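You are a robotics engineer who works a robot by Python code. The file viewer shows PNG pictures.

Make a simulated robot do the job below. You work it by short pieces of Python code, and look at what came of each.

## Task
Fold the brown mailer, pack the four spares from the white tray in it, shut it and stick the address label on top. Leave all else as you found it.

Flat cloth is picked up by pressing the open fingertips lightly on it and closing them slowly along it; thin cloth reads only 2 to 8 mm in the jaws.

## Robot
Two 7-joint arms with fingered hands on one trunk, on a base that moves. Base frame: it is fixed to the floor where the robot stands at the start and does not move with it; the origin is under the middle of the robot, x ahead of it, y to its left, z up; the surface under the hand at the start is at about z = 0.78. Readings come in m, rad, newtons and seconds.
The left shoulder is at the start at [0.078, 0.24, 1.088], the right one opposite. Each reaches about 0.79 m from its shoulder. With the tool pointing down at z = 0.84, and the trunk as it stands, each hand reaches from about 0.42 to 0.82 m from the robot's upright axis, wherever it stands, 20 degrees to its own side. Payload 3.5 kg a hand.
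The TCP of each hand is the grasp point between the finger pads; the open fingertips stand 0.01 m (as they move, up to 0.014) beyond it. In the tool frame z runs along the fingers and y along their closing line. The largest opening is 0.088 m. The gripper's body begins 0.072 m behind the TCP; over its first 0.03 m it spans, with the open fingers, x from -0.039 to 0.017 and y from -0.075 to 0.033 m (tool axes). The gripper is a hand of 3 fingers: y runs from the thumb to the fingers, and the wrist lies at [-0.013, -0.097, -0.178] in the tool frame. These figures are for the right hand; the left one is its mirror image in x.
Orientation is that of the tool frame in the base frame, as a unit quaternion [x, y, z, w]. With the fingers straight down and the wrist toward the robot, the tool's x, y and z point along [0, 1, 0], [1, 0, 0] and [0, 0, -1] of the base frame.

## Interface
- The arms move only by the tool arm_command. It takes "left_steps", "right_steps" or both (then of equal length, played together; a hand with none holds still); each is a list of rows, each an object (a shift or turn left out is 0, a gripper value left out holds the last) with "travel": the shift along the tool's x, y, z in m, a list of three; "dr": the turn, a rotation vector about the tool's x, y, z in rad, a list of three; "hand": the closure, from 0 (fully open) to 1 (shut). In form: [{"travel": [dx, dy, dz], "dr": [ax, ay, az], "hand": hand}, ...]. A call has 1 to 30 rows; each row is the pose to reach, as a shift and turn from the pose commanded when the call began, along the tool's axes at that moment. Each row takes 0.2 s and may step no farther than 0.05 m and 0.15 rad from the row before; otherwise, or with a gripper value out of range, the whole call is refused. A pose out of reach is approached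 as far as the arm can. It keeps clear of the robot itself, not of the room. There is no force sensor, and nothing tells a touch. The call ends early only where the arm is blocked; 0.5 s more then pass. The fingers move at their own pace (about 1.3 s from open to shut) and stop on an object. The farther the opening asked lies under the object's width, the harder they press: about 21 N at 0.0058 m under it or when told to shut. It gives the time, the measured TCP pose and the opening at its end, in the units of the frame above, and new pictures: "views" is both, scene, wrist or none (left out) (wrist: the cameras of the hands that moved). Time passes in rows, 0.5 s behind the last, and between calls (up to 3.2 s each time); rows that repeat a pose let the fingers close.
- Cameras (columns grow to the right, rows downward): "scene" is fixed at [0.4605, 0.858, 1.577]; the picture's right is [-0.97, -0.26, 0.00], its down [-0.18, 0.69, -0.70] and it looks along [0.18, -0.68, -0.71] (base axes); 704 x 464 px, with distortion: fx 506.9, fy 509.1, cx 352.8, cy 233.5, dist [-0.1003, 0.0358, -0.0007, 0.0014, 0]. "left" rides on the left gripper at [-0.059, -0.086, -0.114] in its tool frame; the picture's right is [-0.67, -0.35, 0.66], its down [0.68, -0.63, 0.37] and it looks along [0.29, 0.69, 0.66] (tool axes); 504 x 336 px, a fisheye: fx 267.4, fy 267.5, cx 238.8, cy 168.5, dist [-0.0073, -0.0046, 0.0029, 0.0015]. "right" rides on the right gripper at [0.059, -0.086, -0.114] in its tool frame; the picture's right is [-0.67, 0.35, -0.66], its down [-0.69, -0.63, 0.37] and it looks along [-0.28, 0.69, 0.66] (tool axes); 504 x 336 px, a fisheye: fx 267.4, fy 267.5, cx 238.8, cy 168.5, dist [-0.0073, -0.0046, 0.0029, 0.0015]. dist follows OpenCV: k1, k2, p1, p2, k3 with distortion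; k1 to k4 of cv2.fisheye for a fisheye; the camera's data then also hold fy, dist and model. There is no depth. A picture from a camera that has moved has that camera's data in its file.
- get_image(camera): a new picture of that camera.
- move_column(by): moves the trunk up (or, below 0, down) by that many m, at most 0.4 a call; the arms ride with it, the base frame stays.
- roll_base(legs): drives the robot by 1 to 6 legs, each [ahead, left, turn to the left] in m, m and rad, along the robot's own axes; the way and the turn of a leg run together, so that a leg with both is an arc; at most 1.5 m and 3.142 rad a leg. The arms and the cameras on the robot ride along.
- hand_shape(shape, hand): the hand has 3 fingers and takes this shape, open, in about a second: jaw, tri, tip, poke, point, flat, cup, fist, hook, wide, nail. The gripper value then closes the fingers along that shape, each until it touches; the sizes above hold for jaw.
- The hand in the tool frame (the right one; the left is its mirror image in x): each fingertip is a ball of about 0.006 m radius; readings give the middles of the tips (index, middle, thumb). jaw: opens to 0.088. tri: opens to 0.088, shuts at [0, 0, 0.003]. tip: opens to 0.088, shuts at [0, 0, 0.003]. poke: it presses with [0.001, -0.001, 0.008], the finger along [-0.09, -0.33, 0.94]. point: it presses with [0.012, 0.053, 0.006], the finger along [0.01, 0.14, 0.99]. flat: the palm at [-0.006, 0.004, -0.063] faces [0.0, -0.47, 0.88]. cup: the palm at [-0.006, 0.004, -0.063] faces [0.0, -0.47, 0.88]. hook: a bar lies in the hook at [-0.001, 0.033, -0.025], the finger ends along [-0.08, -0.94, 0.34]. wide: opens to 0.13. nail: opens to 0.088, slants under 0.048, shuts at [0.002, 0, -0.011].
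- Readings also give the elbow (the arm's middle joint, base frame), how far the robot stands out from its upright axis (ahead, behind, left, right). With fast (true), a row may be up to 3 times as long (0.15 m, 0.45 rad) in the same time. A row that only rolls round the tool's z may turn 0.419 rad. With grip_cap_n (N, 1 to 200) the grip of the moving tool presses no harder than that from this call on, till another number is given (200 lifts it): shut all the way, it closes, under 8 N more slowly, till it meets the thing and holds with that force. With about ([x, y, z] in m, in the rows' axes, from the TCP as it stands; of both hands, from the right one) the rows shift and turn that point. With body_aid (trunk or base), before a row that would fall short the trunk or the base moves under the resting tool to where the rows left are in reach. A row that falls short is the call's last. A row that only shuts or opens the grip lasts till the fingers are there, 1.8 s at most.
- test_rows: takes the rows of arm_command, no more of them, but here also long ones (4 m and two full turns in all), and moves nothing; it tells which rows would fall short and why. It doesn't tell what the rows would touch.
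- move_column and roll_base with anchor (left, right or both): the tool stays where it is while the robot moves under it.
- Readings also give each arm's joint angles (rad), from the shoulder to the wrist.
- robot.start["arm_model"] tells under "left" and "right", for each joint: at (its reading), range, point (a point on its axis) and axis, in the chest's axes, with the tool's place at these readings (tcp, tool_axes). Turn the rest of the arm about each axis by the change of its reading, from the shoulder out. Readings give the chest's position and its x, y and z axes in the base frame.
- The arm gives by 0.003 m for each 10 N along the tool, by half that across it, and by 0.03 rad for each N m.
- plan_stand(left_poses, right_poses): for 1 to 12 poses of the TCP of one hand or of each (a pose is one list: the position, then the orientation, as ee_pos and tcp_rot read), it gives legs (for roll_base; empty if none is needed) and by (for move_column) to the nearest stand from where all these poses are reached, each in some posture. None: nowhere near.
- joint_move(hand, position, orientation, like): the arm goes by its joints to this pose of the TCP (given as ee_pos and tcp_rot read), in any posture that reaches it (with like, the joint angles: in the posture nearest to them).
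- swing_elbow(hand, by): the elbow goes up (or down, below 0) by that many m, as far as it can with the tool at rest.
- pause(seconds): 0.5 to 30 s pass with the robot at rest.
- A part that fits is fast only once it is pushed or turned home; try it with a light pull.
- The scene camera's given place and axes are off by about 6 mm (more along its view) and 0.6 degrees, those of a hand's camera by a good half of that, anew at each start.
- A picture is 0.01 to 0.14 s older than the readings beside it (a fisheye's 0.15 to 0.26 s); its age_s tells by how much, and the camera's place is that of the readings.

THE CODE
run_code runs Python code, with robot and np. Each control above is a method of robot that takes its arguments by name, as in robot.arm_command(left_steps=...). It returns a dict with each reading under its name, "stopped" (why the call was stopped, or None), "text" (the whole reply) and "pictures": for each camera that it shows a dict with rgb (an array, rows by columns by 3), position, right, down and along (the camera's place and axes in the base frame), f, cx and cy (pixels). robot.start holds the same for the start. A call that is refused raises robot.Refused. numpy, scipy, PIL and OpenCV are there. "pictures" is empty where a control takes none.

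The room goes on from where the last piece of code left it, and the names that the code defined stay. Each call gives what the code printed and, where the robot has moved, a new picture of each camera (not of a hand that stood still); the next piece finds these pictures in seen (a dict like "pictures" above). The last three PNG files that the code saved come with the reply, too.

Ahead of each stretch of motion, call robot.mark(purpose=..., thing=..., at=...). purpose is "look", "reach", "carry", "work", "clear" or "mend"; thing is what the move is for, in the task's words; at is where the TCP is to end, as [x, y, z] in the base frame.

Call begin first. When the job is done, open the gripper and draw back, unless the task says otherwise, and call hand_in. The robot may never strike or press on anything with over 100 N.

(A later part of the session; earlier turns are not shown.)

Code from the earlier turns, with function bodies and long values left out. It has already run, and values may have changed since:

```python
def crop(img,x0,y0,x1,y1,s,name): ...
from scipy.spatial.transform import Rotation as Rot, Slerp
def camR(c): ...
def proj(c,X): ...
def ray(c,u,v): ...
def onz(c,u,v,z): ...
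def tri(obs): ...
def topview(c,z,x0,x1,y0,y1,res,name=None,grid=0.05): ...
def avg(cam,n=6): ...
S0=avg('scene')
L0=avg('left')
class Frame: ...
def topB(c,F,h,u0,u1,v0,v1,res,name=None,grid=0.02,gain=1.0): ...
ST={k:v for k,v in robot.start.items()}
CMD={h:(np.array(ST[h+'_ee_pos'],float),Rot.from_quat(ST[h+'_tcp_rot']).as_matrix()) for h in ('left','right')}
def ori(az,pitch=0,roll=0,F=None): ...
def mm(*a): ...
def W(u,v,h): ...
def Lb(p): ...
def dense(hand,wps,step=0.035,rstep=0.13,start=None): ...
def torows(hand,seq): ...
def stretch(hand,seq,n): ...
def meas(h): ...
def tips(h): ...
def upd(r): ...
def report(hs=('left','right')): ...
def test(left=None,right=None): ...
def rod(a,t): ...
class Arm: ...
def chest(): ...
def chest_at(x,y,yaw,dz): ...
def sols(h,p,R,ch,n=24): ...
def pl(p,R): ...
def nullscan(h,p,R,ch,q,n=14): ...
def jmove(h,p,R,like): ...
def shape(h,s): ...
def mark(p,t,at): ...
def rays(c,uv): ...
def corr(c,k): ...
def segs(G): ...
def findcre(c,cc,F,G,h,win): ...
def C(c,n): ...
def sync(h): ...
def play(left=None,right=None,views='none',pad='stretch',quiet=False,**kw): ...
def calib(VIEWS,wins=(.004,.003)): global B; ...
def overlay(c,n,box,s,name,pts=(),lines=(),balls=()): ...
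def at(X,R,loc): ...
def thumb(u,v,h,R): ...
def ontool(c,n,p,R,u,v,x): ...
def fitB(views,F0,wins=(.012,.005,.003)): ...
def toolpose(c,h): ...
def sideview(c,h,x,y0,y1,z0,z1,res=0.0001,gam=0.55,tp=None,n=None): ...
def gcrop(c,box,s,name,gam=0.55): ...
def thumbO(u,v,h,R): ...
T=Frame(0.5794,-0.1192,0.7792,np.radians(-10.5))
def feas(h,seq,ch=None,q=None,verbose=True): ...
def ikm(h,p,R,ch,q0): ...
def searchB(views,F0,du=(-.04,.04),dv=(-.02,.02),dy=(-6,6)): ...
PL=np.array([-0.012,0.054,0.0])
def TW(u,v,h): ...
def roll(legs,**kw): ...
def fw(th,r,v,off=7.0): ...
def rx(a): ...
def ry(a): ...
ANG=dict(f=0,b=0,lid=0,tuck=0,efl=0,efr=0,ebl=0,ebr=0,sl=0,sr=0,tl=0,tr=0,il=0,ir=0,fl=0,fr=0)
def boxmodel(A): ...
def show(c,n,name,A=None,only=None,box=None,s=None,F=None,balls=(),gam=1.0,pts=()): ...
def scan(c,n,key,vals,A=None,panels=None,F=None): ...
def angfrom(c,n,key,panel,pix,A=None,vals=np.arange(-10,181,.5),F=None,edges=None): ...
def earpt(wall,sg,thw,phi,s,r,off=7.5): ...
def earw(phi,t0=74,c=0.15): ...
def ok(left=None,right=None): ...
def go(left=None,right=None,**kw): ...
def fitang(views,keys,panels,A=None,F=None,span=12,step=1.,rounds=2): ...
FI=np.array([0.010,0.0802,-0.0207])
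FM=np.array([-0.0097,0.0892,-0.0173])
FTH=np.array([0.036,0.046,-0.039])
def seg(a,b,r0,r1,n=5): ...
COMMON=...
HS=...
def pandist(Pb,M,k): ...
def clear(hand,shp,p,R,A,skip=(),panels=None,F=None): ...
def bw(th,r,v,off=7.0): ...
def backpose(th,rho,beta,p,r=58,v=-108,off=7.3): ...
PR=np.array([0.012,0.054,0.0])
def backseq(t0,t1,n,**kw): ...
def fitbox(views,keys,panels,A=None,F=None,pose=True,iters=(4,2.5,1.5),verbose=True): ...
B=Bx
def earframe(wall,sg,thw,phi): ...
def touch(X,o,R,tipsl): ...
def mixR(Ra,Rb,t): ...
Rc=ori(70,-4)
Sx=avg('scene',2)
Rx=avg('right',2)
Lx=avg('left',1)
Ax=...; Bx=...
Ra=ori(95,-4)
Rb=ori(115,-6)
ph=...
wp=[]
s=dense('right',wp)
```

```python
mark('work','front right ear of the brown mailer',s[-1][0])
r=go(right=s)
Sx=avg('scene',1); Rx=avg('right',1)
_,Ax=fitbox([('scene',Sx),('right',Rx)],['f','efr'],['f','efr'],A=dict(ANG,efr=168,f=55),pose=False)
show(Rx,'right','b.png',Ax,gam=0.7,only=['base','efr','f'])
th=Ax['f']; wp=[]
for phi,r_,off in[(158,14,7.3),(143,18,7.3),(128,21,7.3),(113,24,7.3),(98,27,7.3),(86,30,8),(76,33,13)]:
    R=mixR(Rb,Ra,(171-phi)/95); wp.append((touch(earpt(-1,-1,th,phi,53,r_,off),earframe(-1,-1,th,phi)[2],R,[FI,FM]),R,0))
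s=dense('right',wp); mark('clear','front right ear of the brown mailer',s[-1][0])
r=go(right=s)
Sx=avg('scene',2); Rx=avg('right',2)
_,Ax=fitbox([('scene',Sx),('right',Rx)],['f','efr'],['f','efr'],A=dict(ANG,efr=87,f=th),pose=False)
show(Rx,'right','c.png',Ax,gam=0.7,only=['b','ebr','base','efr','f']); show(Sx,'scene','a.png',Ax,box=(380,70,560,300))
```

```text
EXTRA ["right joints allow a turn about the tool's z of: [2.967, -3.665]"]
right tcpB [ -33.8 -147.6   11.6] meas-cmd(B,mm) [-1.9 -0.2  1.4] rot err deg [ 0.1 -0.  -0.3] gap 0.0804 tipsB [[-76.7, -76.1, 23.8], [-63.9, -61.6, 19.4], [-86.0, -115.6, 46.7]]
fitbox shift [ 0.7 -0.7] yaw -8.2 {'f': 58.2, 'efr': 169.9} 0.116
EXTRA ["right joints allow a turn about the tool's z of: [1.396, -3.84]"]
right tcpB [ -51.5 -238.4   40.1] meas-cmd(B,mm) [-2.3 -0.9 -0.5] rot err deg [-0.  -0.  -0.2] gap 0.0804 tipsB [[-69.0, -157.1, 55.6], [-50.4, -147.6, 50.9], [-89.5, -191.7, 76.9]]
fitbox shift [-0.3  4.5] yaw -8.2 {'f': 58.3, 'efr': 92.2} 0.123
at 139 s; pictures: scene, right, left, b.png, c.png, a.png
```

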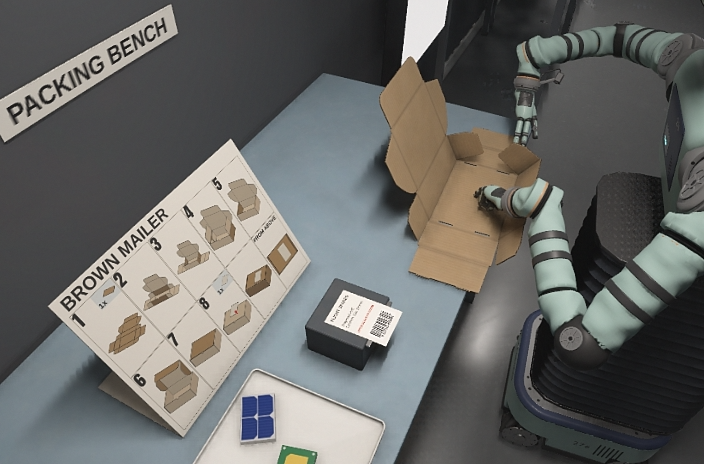

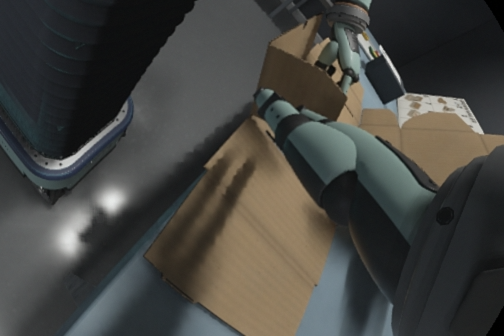

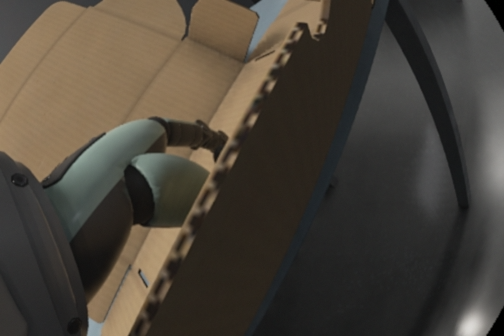

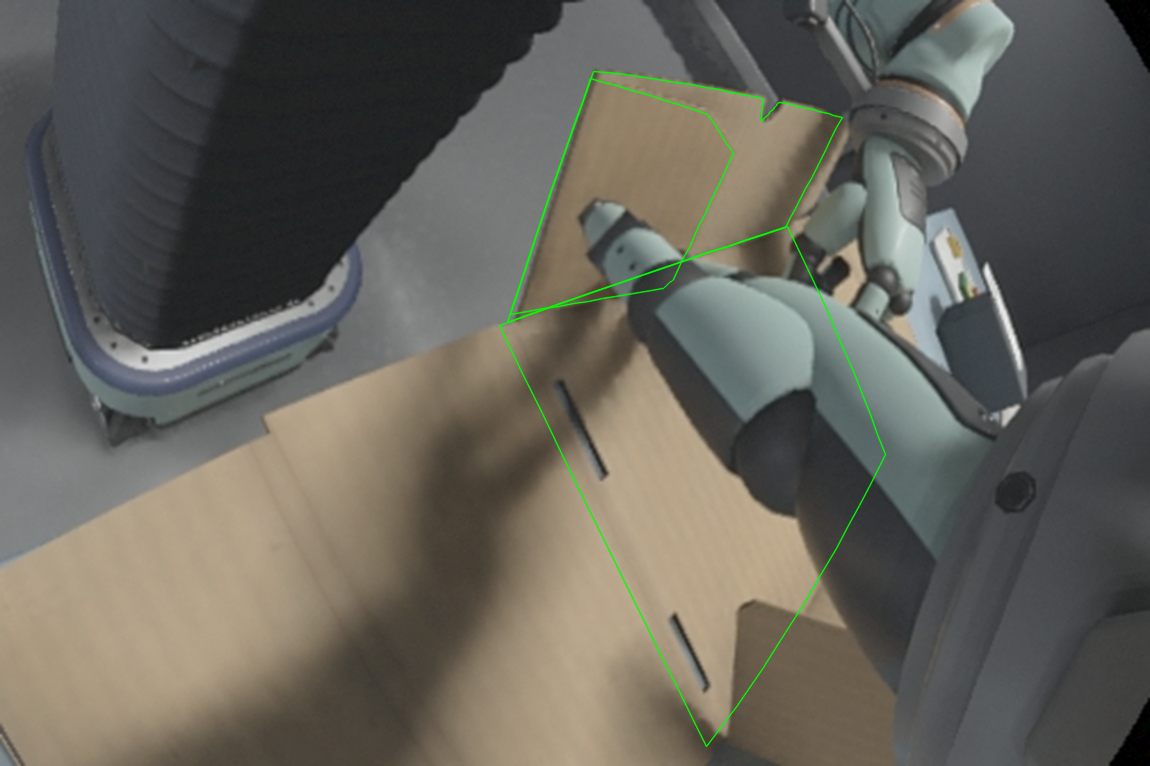

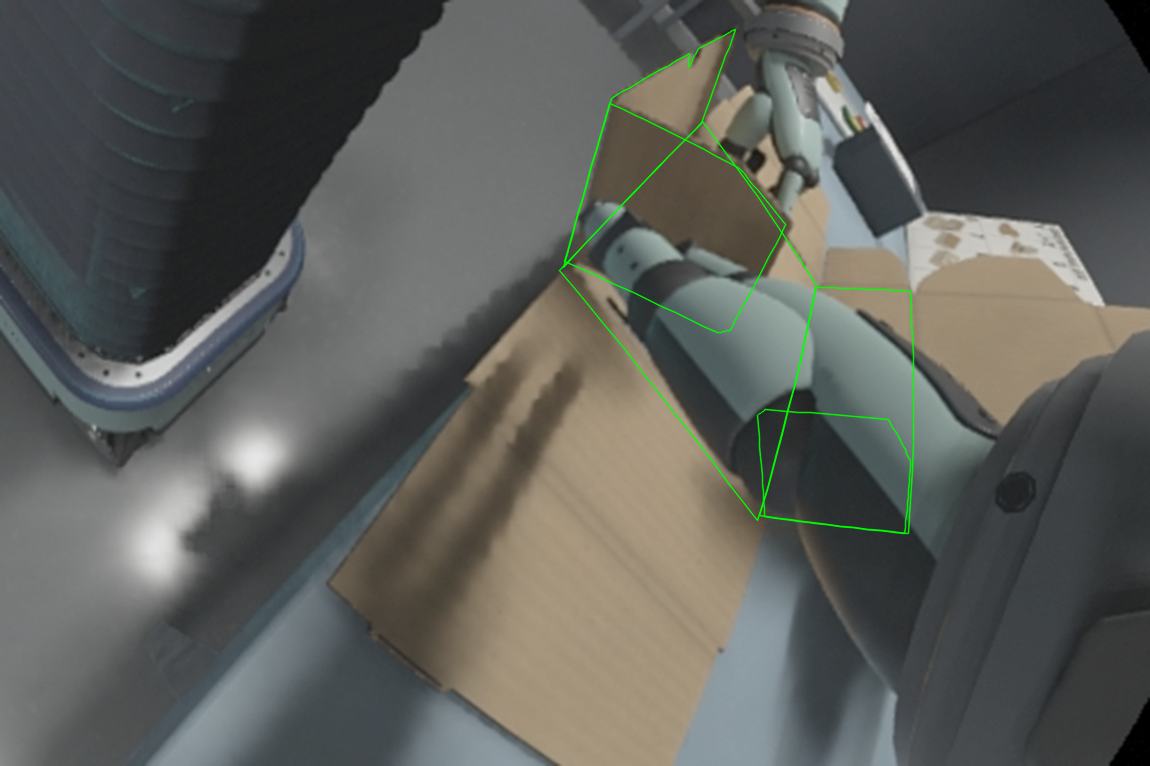

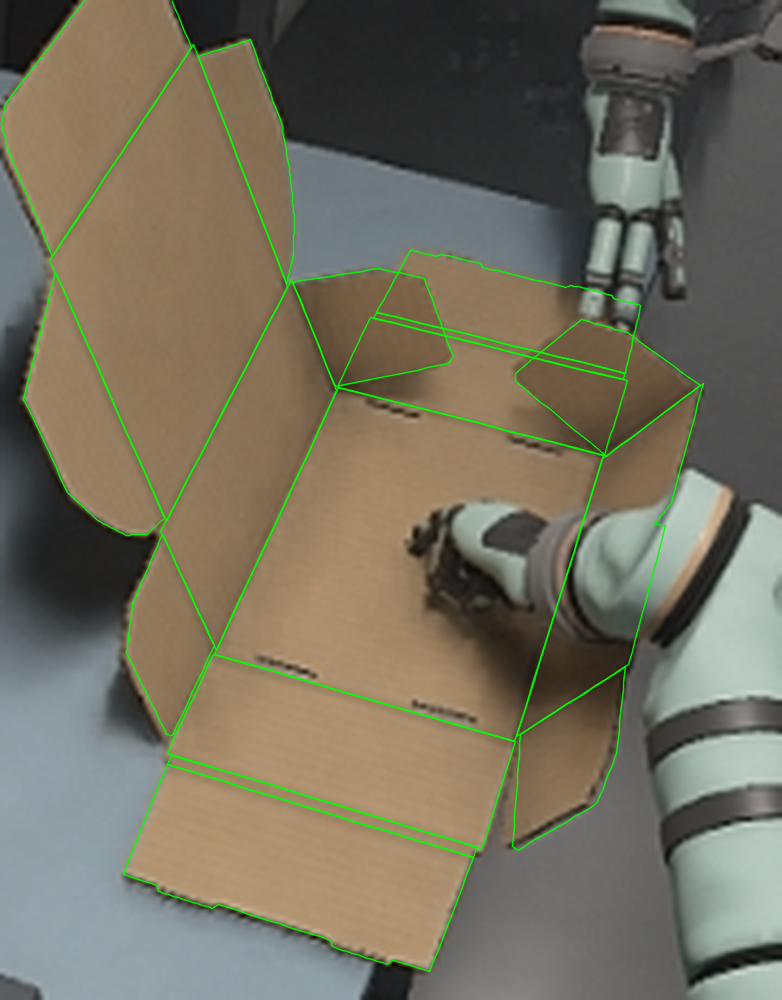

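```python
ANG.update(f=58,efr=91,b=62,ebr=87)
def sideR(tilt=8,rock=0,yaw=0,sg=-1):
    """fingers horizontal, pointing inward from side sg; y along +u; rock>0 lifts the thumb"""
    z=np.array([0,-sg,0.]); y=np.array([1.,0,0]); R=np.array([np.cross(y,z),y,z]).T
    return B.R@Rot.from_euler('z',yaw,degrees=True).as_matrix()@ry(rock)@rx(sg*tilt)@R
R=sideR(); print(B.R.T@R)
sr=dense('right',[(W(-40,-225,95),ori(80,-10),0,0.04),(W(-10,-150,130),R,0,0.04)])
q=feas('right',sr); print(len(sr),ok(right=sr))
q=feas('right',dense('right',[(W(0,-107,80),R,0)],start=sr[-1][:2]),q=q)
print([{k:v for k,v in clear('right','flat',w[0],w[1],ANG).items() if v[0]<12} for w in sr])
# printer
for nm,o in [('label near-left',[(C(S0,'scene'),385.8,346.3),(C(L0,'left'),261.5,231.5)]),('label near-right',[(C(S0,'scene'),402.2,312.3),(C(L0,'left'),305,203.5)]),('label far-right',[(C(S0,'scene'),343,290),(C(L0,'left'),278,143.5)]),('label far-left',[(C(S0,'scene'),324.3,321.5),(C(L0,'left'),241.5,171)]),('top far-right',[(C(S0,'scene'),335.5,277.8),(C(L0,'left'),283,125.8)])]:
    X,e=tri(o); print(nm,(T.l(X)*1000).round(1),(np.array(e)*1000).round(1))
```

```text
[[-0.      1.      0.    ]
 [ 0.1392  0.      0.9903]
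 [ 0.9903  0.     -0.1392]]
  err 0.0 mm margin (np.float64(0.34), np.int64(4)) q [ 0.09  0.56  0.03  2.18  1.69 -0.85  0.94] elbow [-0.   -0.45  0.83]
19 True
  err 0.0 mm margin (np.float64(0.39), np.int64(4)) q [ 0.12  0.44 -0.11  2.06  1.59 -0.78  0.79] elbow [ 0.01 -0.42  0.81]
[{}, {}, {}, {}, {}, {}, {}, {}, {}, {}, {}, {}, {}, {}, {}, {}, {}, {}, {}]
label near-left [-143.3  506.9   72.7] [0.9 0.9]
label near-right [-142.2  432.1   73.3] [1. 1.]
label far-right [-28.2 432.8  72.9] [0.2 0.2]
label far-left [-30.  508.7  74.8] [0.5 0.5]
top far-right [ -3.  412.9  71.8] [0.2 0.2]
at 139 s; pictures: scene
```

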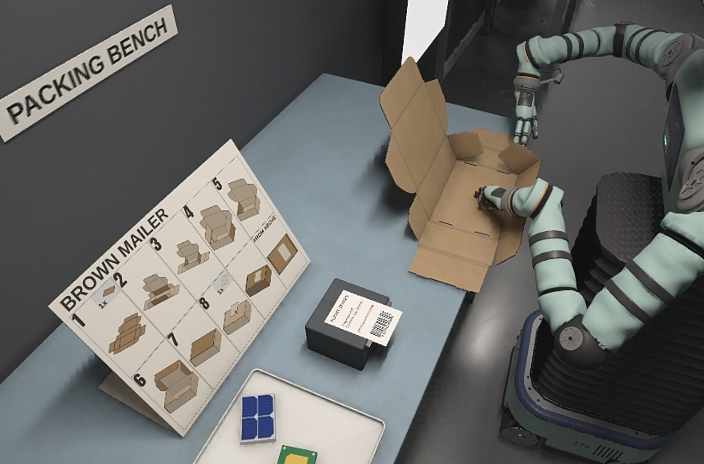

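```python
import inspect
from PIL import Image
for cam in ['scene','left','right']:
    r=robot.get_image(camera=cam)
    p=r['pictures'][cam]
    Image.fromarray(p['rgb']).resize((p['rgb'].shape[1]*2,p['rgb'].shape[0]*2),Image.LANCZOS).save(f'/tmp/now_{cam}.png')
print(ANG, B.__dict__)
```

```text
{'f': 58, 'b': 62, 'lid': 1, 'tuck': 0.0, 'efl': -12.0, 'efr': 91, 'ebl': 0.0, 'ebr': 87, 'sl': 0.0, 'sr': 0.0, 'tl': 0.0, 'tr': 0.0, 'il': 0.0, 'ir': 0.0, 'fl': 0.0, 'fr': 0.0} {'o': array([ 0.4186, -0.0946,  0.7792]), 'yaw': np.float64(-0.1431845519207305), 'R': array([[ 0.9898,  0.1427,  0.    ],
       [-0.1427,  0.9898, -0.    ],
       [-0.    ,  0.    ,  1.    ]])}
at 139 s; pictures: now_scene.png, now_left.png, now_right.png
```

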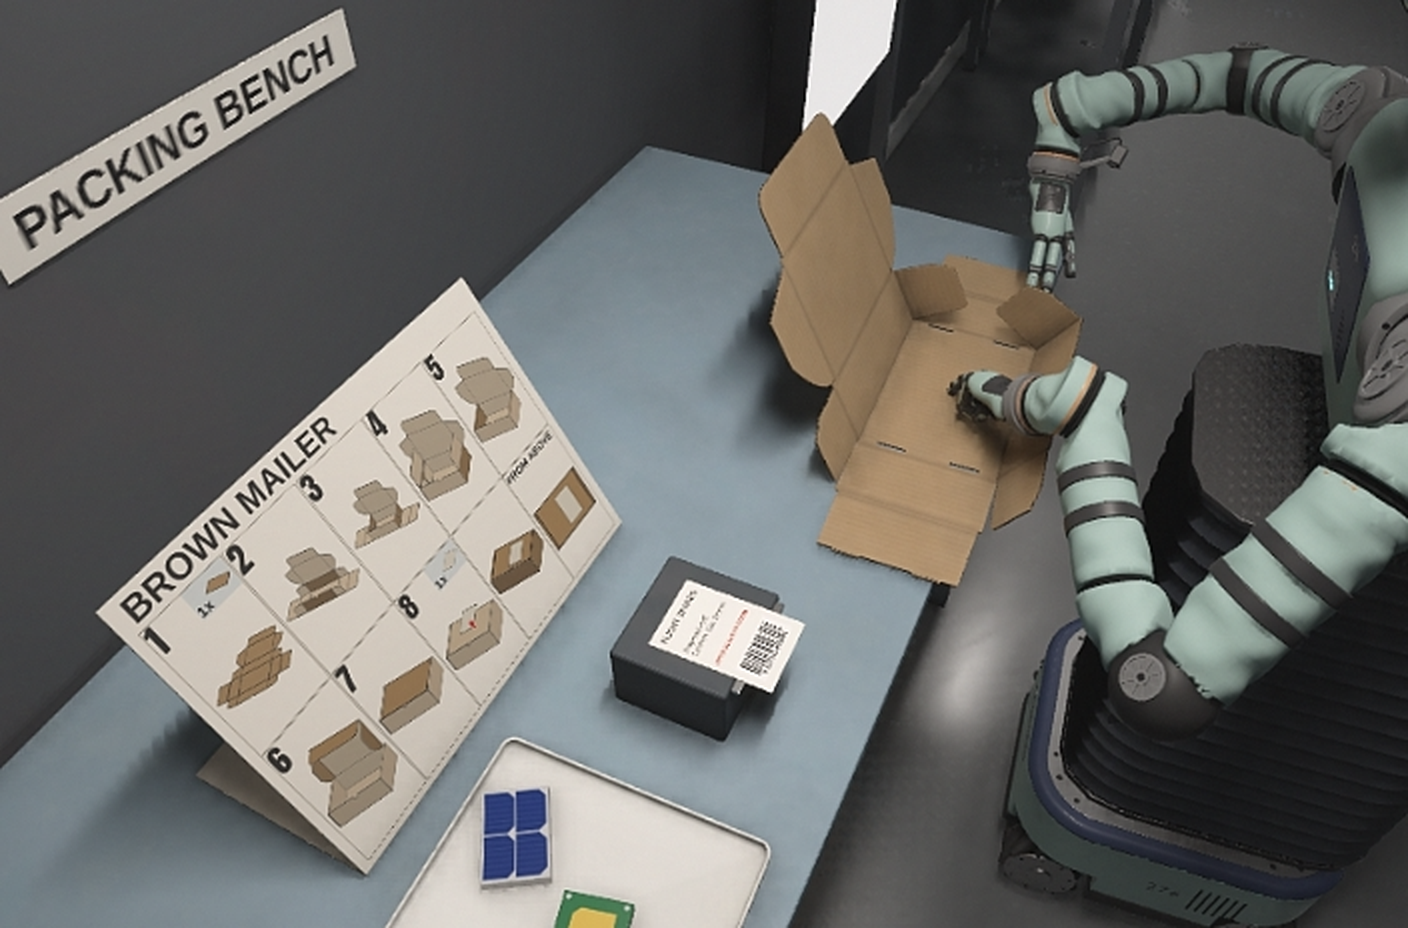

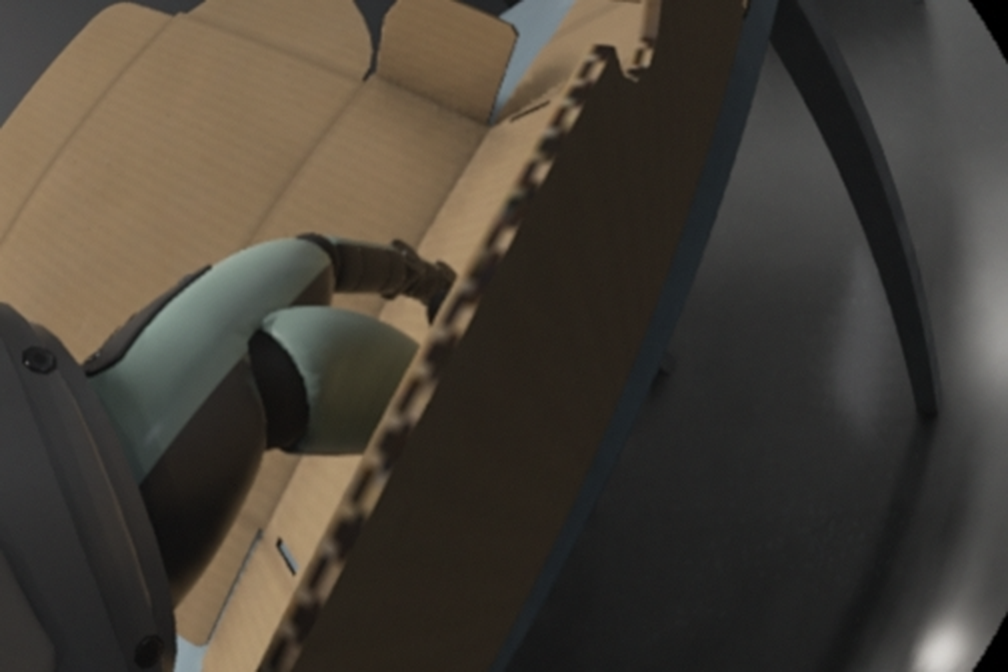

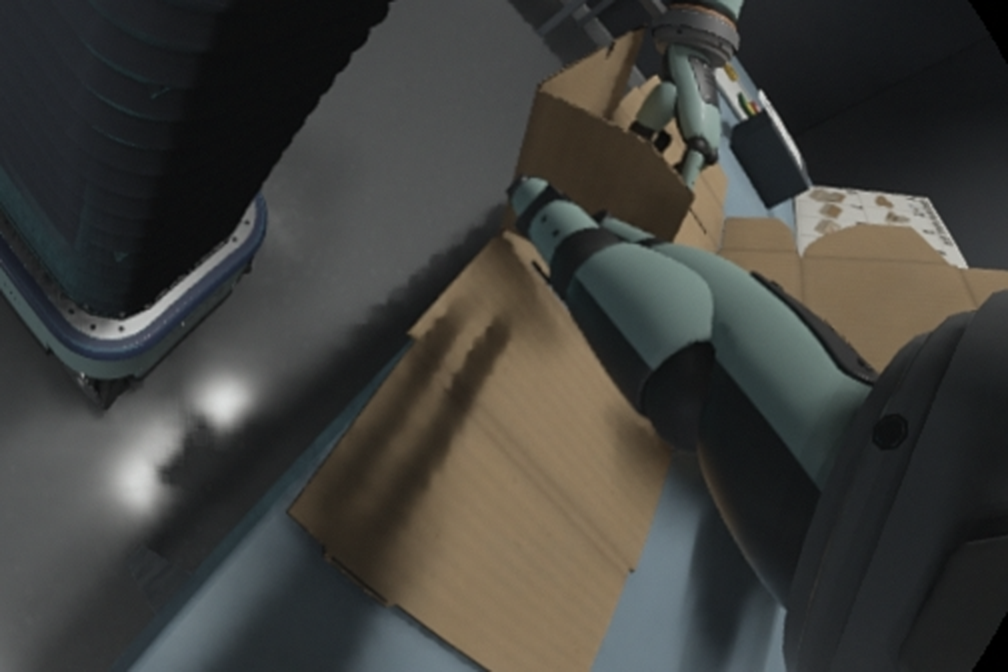

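```python
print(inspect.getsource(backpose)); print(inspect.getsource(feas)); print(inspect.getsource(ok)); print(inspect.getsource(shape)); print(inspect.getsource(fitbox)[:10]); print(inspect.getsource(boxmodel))
print(HS['flat']); print(COMMON)
print(T.l(B.o)*1000, np.degrees(B.yaw-T.yaw))
for v in (-280,-190,-120,0,120,190,280): 
    e=T.l(W(-79.1,v,0))*1000; print(v, 'overhang',round(-224.5-e[0],1))
print([ (B.l(TW(*c))*1000).round() for c in [(-143,507,73),(-142,432,73),(-28,433,73),(-110,413,72),(0,413,72)]])
print(Lb(CMD['left'][0]+CMD['left'][1]@PL))
```

```text
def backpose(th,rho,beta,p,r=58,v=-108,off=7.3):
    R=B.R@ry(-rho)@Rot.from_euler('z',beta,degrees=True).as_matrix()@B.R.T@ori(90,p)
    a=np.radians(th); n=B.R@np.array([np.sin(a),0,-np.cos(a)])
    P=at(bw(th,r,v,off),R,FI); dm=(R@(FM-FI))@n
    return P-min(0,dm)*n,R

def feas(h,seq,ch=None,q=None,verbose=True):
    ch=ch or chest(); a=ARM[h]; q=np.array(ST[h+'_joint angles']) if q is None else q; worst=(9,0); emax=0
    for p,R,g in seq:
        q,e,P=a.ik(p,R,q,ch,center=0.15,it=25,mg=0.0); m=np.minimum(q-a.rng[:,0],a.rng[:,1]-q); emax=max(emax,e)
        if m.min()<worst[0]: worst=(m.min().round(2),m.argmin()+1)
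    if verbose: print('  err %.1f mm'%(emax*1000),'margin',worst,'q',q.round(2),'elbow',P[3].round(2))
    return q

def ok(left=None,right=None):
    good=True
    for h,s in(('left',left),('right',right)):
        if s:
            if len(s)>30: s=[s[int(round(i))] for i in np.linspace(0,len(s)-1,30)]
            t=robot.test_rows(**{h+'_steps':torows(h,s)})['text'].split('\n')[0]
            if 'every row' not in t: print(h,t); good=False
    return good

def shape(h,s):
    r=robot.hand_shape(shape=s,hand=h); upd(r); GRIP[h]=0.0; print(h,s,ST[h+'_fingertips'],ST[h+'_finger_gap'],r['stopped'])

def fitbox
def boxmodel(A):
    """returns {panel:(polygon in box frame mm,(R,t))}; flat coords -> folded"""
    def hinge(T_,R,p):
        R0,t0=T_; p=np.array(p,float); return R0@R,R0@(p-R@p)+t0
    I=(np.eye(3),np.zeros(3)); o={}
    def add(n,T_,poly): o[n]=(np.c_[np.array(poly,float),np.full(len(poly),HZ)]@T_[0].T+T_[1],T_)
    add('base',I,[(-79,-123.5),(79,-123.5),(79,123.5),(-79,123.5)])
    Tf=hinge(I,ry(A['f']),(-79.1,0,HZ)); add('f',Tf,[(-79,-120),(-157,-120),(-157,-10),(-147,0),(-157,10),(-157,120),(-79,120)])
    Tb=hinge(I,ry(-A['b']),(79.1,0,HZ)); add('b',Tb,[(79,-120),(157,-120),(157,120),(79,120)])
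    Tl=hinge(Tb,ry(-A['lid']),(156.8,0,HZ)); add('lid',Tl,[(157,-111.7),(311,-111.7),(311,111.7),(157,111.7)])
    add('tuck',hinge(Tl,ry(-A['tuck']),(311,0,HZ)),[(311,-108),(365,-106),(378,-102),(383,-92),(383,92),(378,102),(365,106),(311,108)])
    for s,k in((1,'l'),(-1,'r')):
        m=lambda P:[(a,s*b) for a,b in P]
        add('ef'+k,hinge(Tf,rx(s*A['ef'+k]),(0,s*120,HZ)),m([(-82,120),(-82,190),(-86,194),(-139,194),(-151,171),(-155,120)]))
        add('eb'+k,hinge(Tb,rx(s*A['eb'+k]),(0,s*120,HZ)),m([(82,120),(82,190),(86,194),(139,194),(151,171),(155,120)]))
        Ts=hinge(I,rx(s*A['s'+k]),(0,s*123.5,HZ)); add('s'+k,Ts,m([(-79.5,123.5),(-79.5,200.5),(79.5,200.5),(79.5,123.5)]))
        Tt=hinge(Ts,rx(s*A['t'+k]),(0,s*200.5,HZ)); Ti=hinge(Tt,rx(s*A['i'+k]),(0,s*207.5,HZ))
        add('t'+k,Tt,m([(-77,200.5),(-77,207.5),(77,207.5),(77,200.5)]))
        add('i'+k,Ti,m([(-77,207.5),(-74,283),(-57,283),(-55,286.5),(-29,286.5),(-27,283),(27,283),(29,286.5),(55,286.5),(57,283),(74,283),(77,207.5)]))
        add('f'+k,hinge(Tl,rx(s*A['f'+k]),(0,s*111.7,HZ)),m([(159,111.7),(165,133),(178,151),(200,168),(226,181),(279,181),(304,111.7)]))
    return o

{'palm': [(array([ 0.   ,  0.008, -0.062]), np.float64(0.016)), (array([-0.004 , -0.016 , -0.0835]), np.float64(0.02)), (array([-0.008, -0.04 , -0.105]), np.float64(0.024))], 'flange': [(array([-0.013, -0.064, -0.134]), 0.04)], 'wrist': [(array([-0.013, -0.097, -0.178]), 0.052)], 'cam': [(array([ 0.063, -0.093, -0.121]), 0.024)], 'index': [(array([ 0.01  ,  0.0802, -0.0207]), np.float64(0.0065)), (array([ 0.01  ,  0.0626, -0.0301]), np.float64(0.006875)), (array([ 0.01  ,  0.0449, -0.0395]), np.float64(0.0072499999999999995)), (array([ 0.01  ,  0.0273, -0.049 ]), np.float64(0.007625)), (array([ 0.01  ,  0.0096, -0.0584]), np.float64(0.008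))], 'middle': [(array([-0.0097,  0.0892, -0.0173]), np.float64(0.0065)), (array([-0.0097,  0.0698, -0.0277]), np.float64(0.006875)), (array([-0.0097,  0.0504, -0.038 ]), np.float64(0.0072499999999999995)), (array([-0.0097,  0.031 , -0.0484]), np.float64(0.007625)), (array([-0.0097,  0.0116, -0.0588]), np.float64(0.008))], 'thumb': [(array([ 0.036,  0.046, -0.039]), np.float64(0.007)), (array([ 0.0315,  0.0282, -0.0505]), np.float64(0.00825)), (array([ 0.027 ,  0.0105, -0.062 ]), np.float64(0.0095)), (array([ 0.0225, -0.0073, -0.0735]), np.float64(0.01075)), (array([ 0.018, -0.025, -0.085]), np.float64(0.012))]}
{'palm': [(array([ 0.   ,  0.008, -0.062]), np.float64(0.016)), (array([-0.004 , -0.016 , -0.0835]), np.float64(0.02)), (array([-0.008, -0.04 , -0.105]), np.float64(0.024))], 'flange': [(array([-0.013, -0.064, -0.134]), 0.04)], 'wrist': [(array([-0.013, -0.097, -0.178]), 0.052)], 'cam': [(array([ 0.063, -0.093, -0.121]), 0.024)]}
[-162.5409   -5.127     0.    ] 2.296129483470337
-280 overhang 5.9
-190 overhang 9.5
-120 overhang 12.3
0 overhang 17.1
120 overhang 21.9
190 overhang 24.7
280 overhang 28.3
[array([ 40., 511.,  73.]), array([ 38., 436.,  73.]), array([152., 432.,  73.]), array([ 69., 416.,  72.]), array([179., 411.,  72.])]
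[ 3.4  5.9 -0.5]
at 139 s; pictures: none, as the robot has not moved
```

```python
MX=np.array([-1,1,1]); LI,LM,LTH=FI*MX,FM*MX,FTH*MX
def low(d,t=15): return {k:v for k,v in d.items() if v[0]<t}
def spheres(hand,shp,p,R):
    sp=[s for v in (HS[shp] if isinstance(shp,str) else shp).values() for s in v]
    return p+(np.array([a for a,b in sp])*(MX if hand=='left' else 1))@R.T,np.array([b for a,b in sp])
def handgap(sl,shl,sr,shr):
    n=max(len(sl),len(sr)); a=stretch('left',sl,n); b=stretch('right',sr,n); o=[]
    for x,y in zip(a,b):
        P,r=spheres('left',shl,x[0],x[1]); Q,s=spheres('right',shr,y[0],y[1])
        o.append(int(1000*(np.linalg.norm(P[:,None]-Q[None],axis=2)-r[:,None]-s[None]).min()))
    return o
for az,pt in[(38,12),(45,8),(55,8),(65,8),(55,0)]:
    R=ori(az,pt); p=at(W(0,-8,0),R,PR); print(az,pt,low(clear('right','point',p,R,ANG,skip=('index',)),40),ikm('right',p,R,chest(),ST['right_joint angles']))
Rl0=ori(-85,0)
sl=dense('left',[(at(W(6,12,26),ori(-42,12),PL),ori(-42,12),0,0.02),(at(W(10,150,55),ori(-78,6),PL),ori(-78,6),0,0.045),(at(W(55,232,55),Rl0,PL),Rl0,0,0.045),(at(W(125,250,35),Rl0,PL),Rl0,0,0.045)])
print(len(sl),[low(clear('left','point',p,R,ANG)) for p,R,g in sl]); feas('left',sl); print(ok(left=sl))
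print(low(clear('left','flat',*sl[-1][:2],ANG),30),Lb(sl[-1][0]+sl[-1][1]@LM),Lb(sl[-1][0]+sl[-1][1]@LI))
```

```text
38 12 {'palm': (1, 'efr'), 'flange': (-14, 'efr'), 'wrist': (24, 'efr'), 'cam': (24, 'f'), 'thumb': (8, 'base'), 'middle': (22, 'base')} 0.29(4)
45 8 {'palm': (-4, 'efr'), 'flange': (-13, 'efr'), 'wrist': (26, 'efr'), 'cam': (20, 'f'), 'thumb': (10, 'base'), 'middle': (24, 'base')} 0.32(4)
55 8 {'palm': (-14, 'efr'), 'flange': (-11, 'efr'), 'wrist': (28, 'efr'), 'cam': (11, 'f'), 'thumb': (10, 'base'), 'middle': (24, 'base')} 0.39(4)
65 8 {'palm': (-7, 'efr'), 'flange': (-4, 'efr'), 'wrist': (34, 'efr'), 'cam': (7, 'efr'), 'thumb': (10, 'base'), 'middle': (24, 'base')} 0.48(4)
55 0 {'palm': (4, 'efr'), 'flange': (2, 'efr'), 'wrist': (39, 'efr'), 'cam': (29, 'f'), 'thumb': (14, 'base'), 'middle': (28, 'base')} 0.41(4)
12 [{'index': (5, 'base')}, {}, {}, {}, {}, {}, {}, {}, {}, {}, {}, {}]
  err 0.0 mm margin (np.float64(0.3), np.int64(4)) q [ 1.1   0.77 -0.41  0.86  2.17 -1.92 -0.82] elbow [0.32 0.31 0.98]
True
{} [149.7 216.8  52.3] [129.3 224.1  55.7]
at 139 s; pictures: scene
```

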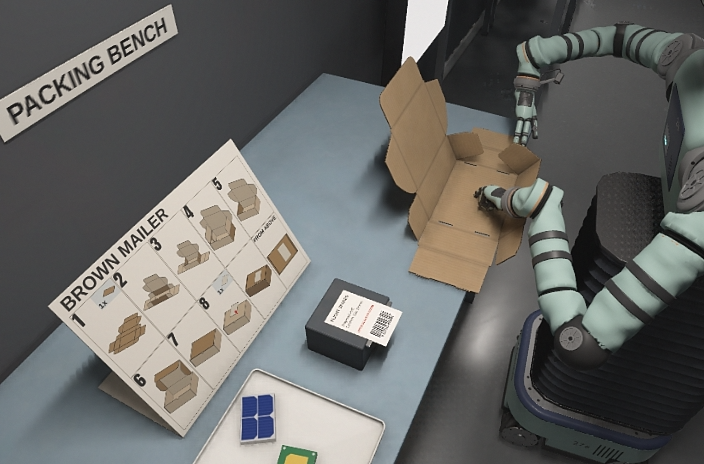

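```python
for az in (25,40,55,70):
  for pt in (0,-8,-15):
    R=ori(az,pt); p=at(W(5,-5,0),R,PR); print(az,pt,low(clear('right','point',p,R,ANG,skip=('index','thumb','middle')),60),ikm('right',p,R,chest(),ST['right_joint angles']),ikm('right',p+[0,0,0.09],R,chest(),ST['right_joint angles']))
```

```text
25 0 {'palm': (34, 'efr'), 'flange': (23, 'efr'), 'wrist': (52, 'efr'), 'cam': (37, 'f')} 0.32(4) 0.19(4)
25 -8 {'palm': (43, 'efr'), 'flange': (37, 'efr'), 'cam': (50, 'f')} 0.37(4) 0.28(4)
25 -15 {'palm': (52, 'efr'), 'flange': (49, 'efr')} 0.45(4) 0.37(4)
40 0 {'palm': (16, 'efr'), 'flange': (8, 'efr'), 'wrist': (39, 'efr'), 'cam': (33, 'f')} 0.35(4) 0.23(4)
40 -8 {'palm': (30, 'efr'), 'flange': (26, 'efr'), 'wrist': (56, 'efr'), 'cam': (49, 'f')} 0.41(4) 0.31(4)
40 -15 {'palm': (45, 'efr'), 'flange': (41, 'efr')} 0.48(4) 0.40(4)
55 0 {'palm': (8, 'efr'), 'flange': (3, 'efr'), 'wrist': (38, 'efr'), 'cam': (29, 'f')} 0.43(4) 0.32(4)
55 -8 {'palm': (27, 'efr'), 'flange': (23, 'efr'), 'wrist': (54, 'efr'), 'cam': (48, 'efr')} 0.48(4) 0.39(4)
55 -15 {'palm': (45, 'efr'), 'flange': (41, 'efr')} 0.54(4) 0.47(4)
70 0 {'palm': (20, 'efr'), 'flange': (16, 'efr'), 'wrist': (45, 'efr'), 'cam': (13, 'efr')} 0.56(4) 0.45(4)
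70 -8 {'palm': (37, 'efr'), 'flange': (33, 'efr'), 'wrist': (59, 'efr'), 'cam': (29, 'efr')} 0.59(4) 0.50(4)
70 -15 {'palm': (51, 'ebr'), 'flange': (49, 'ebr'), 'cam': (47, 'efr')} 0.64(4) 0.56(4)
at 139 s; pictures: none, as the robot has not moved
```

```python
Rh=ori(50,-10)
sl=dense('left',[(at(W(6,12,26),ori(-42,12),PL),ori(-42,12),0,0.02),(at(W(10,150,55),ori(-78,6),PL),ori(-78,6),0,0.045),(at(W(55,232,52),Rl0,PL),Rl0,0,0.045),(at(W(108,247,30),Rl0,PL),Rl0,0,0.045)])
R1=ori(88,-6); R2=ori(72,-8)
sr=dense('right',[(at(W(-55,-195,85),R1,PR),R1,0,0.02),(at(W(-25,-140,112),R2,PR),R2,0,0.025),(at(W(3,-20,100),Rh,PR),Rh,0,0.03)])
print(len(sl),len(sr),handgap(sl,'point',sr,'flat')); print([low(clear('right','flat',p,R,ANG)) for p,R,g in sr]); feas('right',sr)
assert min(handgap(sl,'point',sr,'flat'))>20 and all(v[0]>5 for p,R,g in sr[1:] for v in clear('right','flat',p,R,ANG).values())
mark('reach','back left ear of the brown mailer',sl[-1][0])
r=go(left=sl,right=sr)
mark('reach','base panel of the brown mailer',at(W(5,-8,0),Rh,PR))
shape('right','point'); shape('left','flat')
Sx=avg('scene',2); Rx=avg('right',1); Lx=avg('left',2)
Bx,Ax=fitbox([('scene',Sx)],['b','f','ebl','efl'],['il','sl','tuck','fl','fr','ebl','efl','f','ir'])
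show(Rx,'right','c.png',Ax,F=Bx,gam=0.7); show(Sx,'scene','a.png',Ax,F=Bx,box=(370,40,590,310)); show(Lx,'left','b.png',Ax,F=Bx,gam=0.7)
```

```text
12 11 [158, 165, 195, 211, 223, 236, 248, 254, 261, 268, 260, 254]
[{}, {}, {}, {}, {}, {}, {}, {}, {}, {}, {}]
  err 0.0 mm margin (np.float64(0.3), np.int64(4)) q [ 1.37  0.97 -1.07  2.17  1.63 -1.51  1.11] elbow [ 0.26 -0.49  1.06]
EXTRA ["left joints allow a turn about the tool's z of: [0.698, -2.793]", "right joints allow a turn about the tool's z of: [1.92, -1.745]"]
left tcpB [117.5 301.8  28.1] meas-cmd(B,mm) [ 2.2 -0.1 -1.9] rot err deg [-0.3  0.2 -0.1] gap 0.0807 tipsB [[111.0, 248.4, 28.5], [125.0, 308.5, 76.9], [105.1, 274.1, 51.5]]
right tcpB [-25.2 -67.6 109.5] meas-cmd(B,mm) [-3.2  0.9  0.1] rot err deg [ 0.  -0.2  0.1] gap 0.0804 tipsB [[20.2, 3.5, 116.5], [39.8, -3.2, 111.0], [-17.2, -4.9, 141.0]]
right point [[0.0116, 0.0543, -0.0013], [-0.0084, -0.0064, -0.0461], [0.0161, 0.029, -0.0231]] 0.0002 None
left flat [[-0.0099, 0.0772, -0.0172], [0.0091, 0.0811, -0.0085], [-0.035, 0.0474, -0.039]] 0.0807 None
fitbox shift [0.7 2.3] yaw -8.34 {'b': 61.6, 'f': 56.8, 'ebl': 1.2, 'efl': -6.3} 0.065
at 145 s; pictures: scene, right, left, c.png, a.png, b.png
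```

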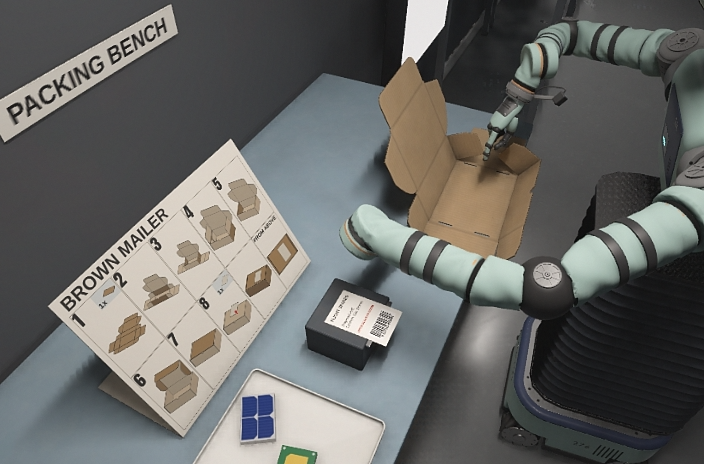

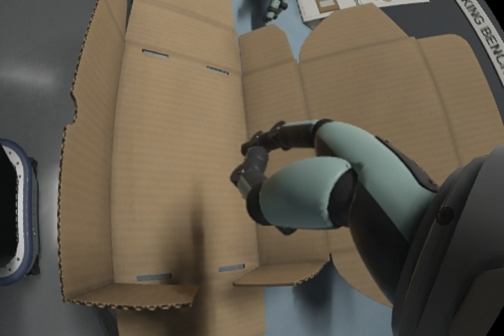

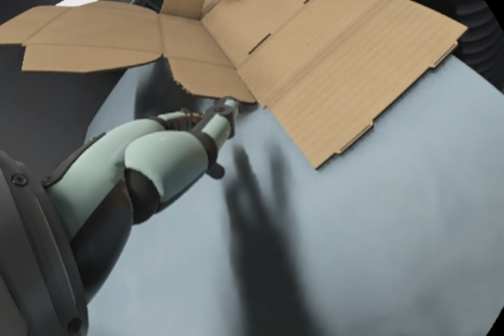

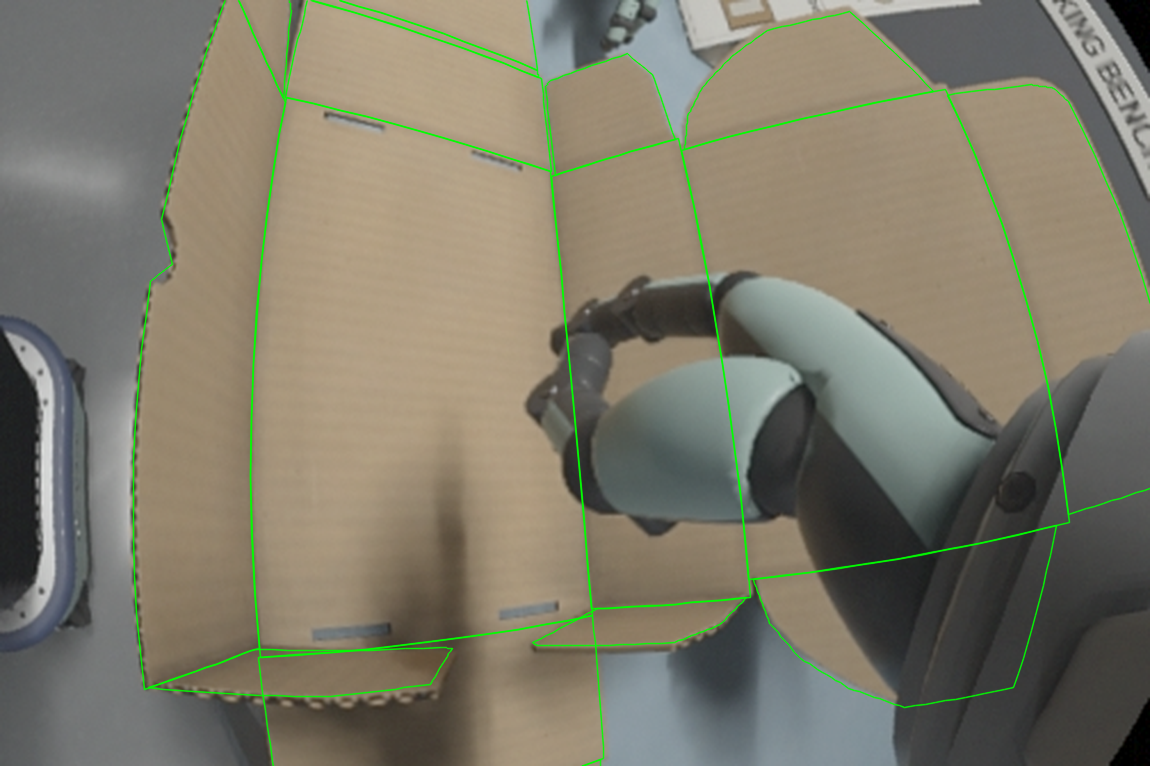

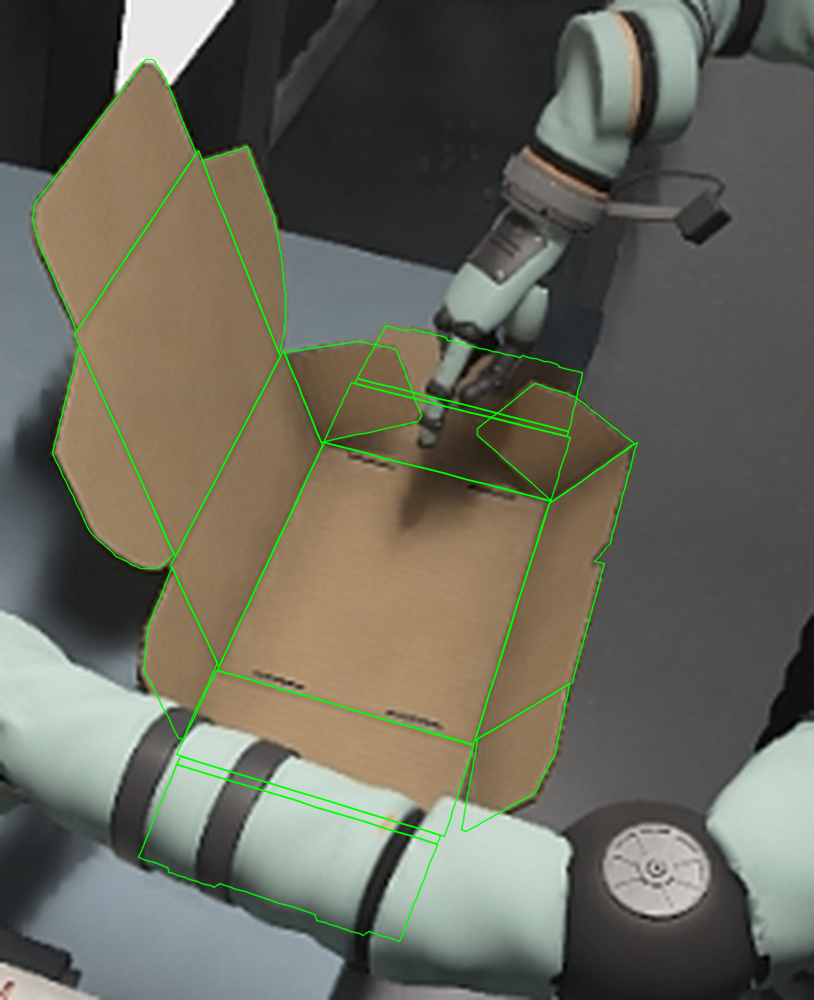

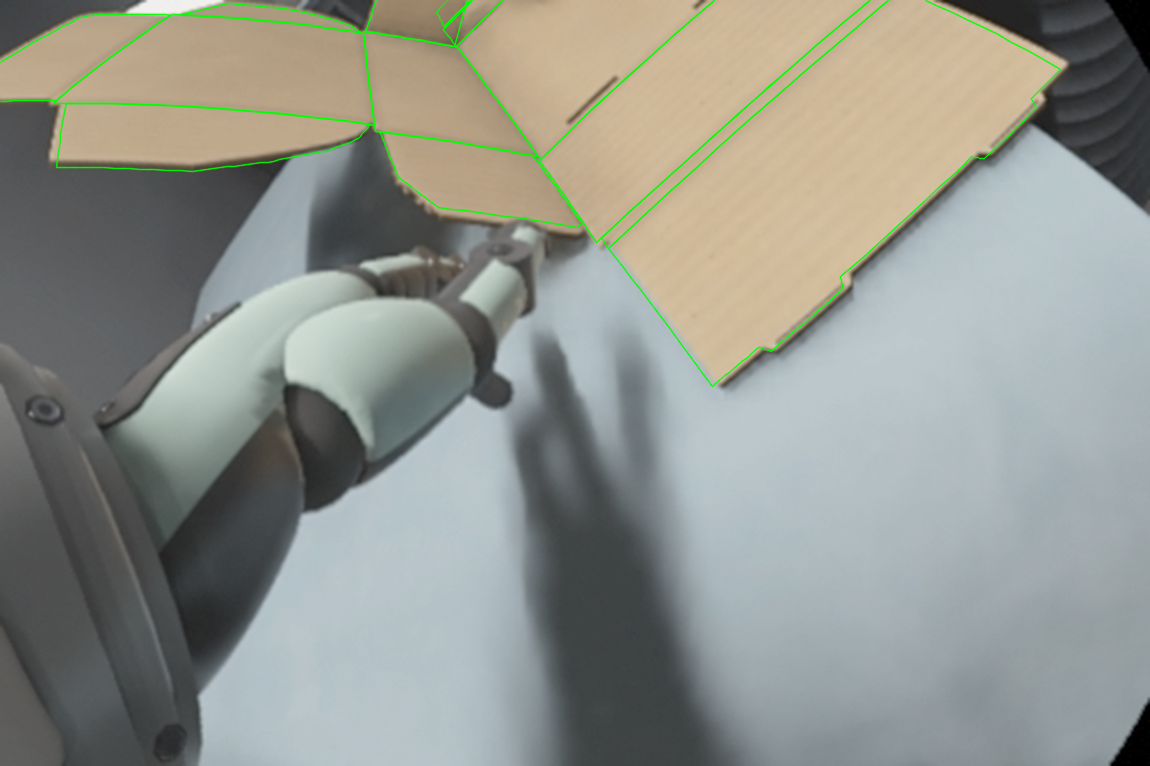

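```python
B=Frame(*B.w(mm(0.5,1.3,0)),B.yaw-np.radians(0.05)); ANG.update(b=62,f=57,efl=-7,ebl=1)
Rh=ori(50,-10)
def earwp(wall,th,phi,s,r,off,R,cor=(0,0,0)):
    return (touch(earpt(wall,1,th,phi,s,r,off),earframe(wall,1,th,phi)[2],R,[LI,LM])+B.R@mm(*cor),R,0)
Ra=ori(-88,0); Rb=ori(-85,2); Rc=ori(-70,-4)
ph=[(0,50,16),(8,50,7.3),(24,50,7.3),(40,50,7.3),(56,50,7.3),(72,48,7.3),(88,45,7.3),(102,40,7.3),(115,33,7.3),(127,27,7.3),(138,22,7.3),(148,18,7.3),(157,15,7.3),(164,13,7.3),(170,12,7.3)]
wp=[]
for phi,r_,off in ph:
    R=mixR(Ra,Rb,phi/90) if phi<=90 else mixR(Rb,Rc,(phi-90)/60); th=62+3*min(phi,90)/90-4*max(0,phi-130)/40
    wp.append(earwp(1,th,phi,53+6*phi/170,r_,off,R))
    print(phi,round(th),low(clear('left','flat',wp[-1][0],R,dict(ANG,b=th,ebl=phi))),Lb(wp[-1][0]+R@LM))
sl=dense('left',wp,rstep=0.148); feas('left',sl); print(len(sl),ok(left=sl))
sr=dense('right',[(at(W(5,-8,22),Rh,PR),Rh,0,0.03),(at(W(5,-8,0),Rh,PR),Rh,0,0.008)])
print([low(clear('right','point',p,R,ANG)) for p,R,g in sr]); print(handgap(sl,'flat',[sr[-1]]*len(sl),'point')[-1])
```

```text
0 62 {'index': (3, 'ebl')} [135.2 168.8  31.4]
8 62 {'index': (-2, 'ebl')} [120.1 170.9  39.5]
24 63 {'index': (0, 'ebl'), 'middle': (14, 'ebl')} [104.3 171.1  47.8]
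40 63 {'index': (0, 'ebl'), 'middle': (10, 'ebl')} [ 88.8 165.6  55.5]
56 64 {'index': (0, 'ebl'), 'middle': (5, 'ebl')} [ 75.1 154.8  62. ]
72 64 {'index': (1, 'ebl'), 'middle': (0, 'ebl')} [ 64.6 140.9  64.5]
88 65 {'index': (7, 'ebl'), 'middle': (0, 'ebl')} [ 57.9 128.9  63.8]
102 65 {'index': (10, 'ebl'), 'middle': (0, 'ebl')} [ 53.9 117.3  60.1]
115 65 {'index': (13, 'ebl'), 'middle': (0, 'ebl')} [ 51.4 106.   53.5]
127 65 {'middle': (0, 'ebl')} [51.3 95.6 46.8]
138 64 {'middle': (0, 'ebl')} [53.8 86.4 40.9]
148 63 {'middle': (0, 'ebl')} [57.8 78.6 35.3]
157 62 {'middle': (0, 'ebl')} [62.5 72.1 30.3]
164 62 {'middle': (0, 'ebl')} [67.  67.6 26.1]
170 61 {'middle': (0, 'ebl')} [71.5 64.2 22.9]
  err 0.0 mm margin (np.float64(0.6), np.int64(5)) q [ 0.89  0.88 -0.7   1.78  1.73 -1.39 -0.04] elbow [0.28 0.35 0.95]
16 True
[{}, {}, {'index': (14, 'base')}, {'index': (7, 'base')}, {'index': (0, 'base')}, {'index': (-6, 'table')}]
72
at 145 s; pictures: scene
```

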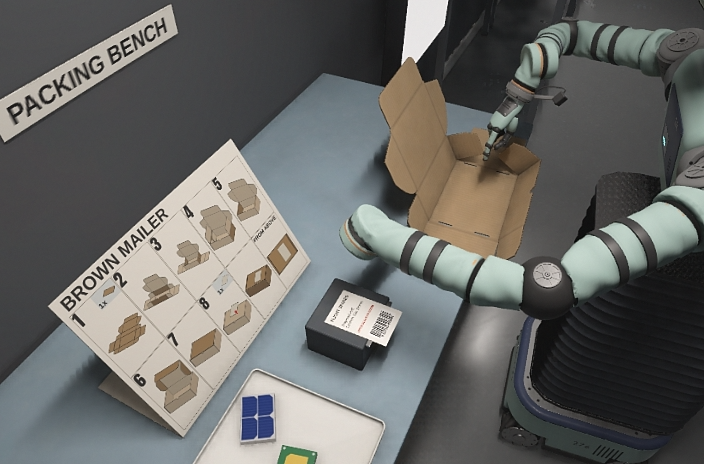

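```python
w0=earwp(1,62,0,53,50,20,Ra)
s0=dense('left',[w0+(0.012,)])
mark('reach','base panel and back left ear of the brown mailer',sr[-1][0])
r=go(left=s0,right=sr)
sl=dense('left',wp[1:],rstep=0.148)
mark('work','back left ear of the brown mailer',sl[-1][0])
r=go(left=sl); report(('right',))
Sx=avg('scene',1); Rx=avg('right',2); Lx=avg('left',1)
Bx,Ax=fitbox([('right',Rx),('scene',Sx)],['b','ebl'],['b','ebl','tuck','fl','fr','f'],A=dict(ANG,ebl=168,b=61),pose=False)
show(Rx,'right','c.png',Ax,gam=0.7); show(Sx,'scene','a.png',Ax,box=(370,40,590,310)); show(Lx,'left','b.png',Ax,gam=0.7,only=['b','ebl','base','sl'])
```

```text
EXTRA ["left joints allow a turn about the tool's z of: [0.524, -2.793]", "right joints allow a turn about the tool's z of: [1.222, -2.269]"]
left tcpB [126.1 257.1  12.1] meas-cmd(B,mm) [ 0.1 -0.6 -0.1] rot err deg [-0.1 -0.1 -0. ] gap 0.0001 tipsB [[118.8, 175.6, 32.4], [137.9, 168.4, 28.4], [93.9, 208.5, 52.3]]
right tcpB [-22.3 -56.5  16.7] meas-cmd(B,mm) [-2.3 -0.   7.3] rot err deg [ 1.3 -1.   0.2] gap 0.0807 tipsB [[2.8, -9.3, 9.4], [-15.2, -61.2, 66.7], [-14.2, -24.7, 35.5]]
EXTRA ["left joints allow a turn about the tool's z of: [4.189, -1.92]"]
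left tcpB [ 32.  144.   11.9] meas-cmd(B,mm) [ 0.5 -1.7  0.1] rot err deg [ 0.  -0.1 -0. ] gap 0.0001 tipsB [[50.4, 63.3, 26.7], [72.1, 61.9, 24.5], [17.5, 85.3, 48.6]]
right tcpB [-22.2 -56.9  16.7] meas-cmd(B,mm) [-2.2 -0.4  7.3] rot err deg [ 1.4 -1.1  0.2] gap 0.0 tipsB [[3.0, -9.6, 9.5], [-15.1, -61.7, 66.7], [-14.2, -25.1, 35.6]]
fitbox shift [-2.7  4.1] yaw -8.25 {'b': 63.1, 'ebl': 178.6} 0.092
at 150 s; pictures: scene, right, left, c.png, a.png, b.png
```

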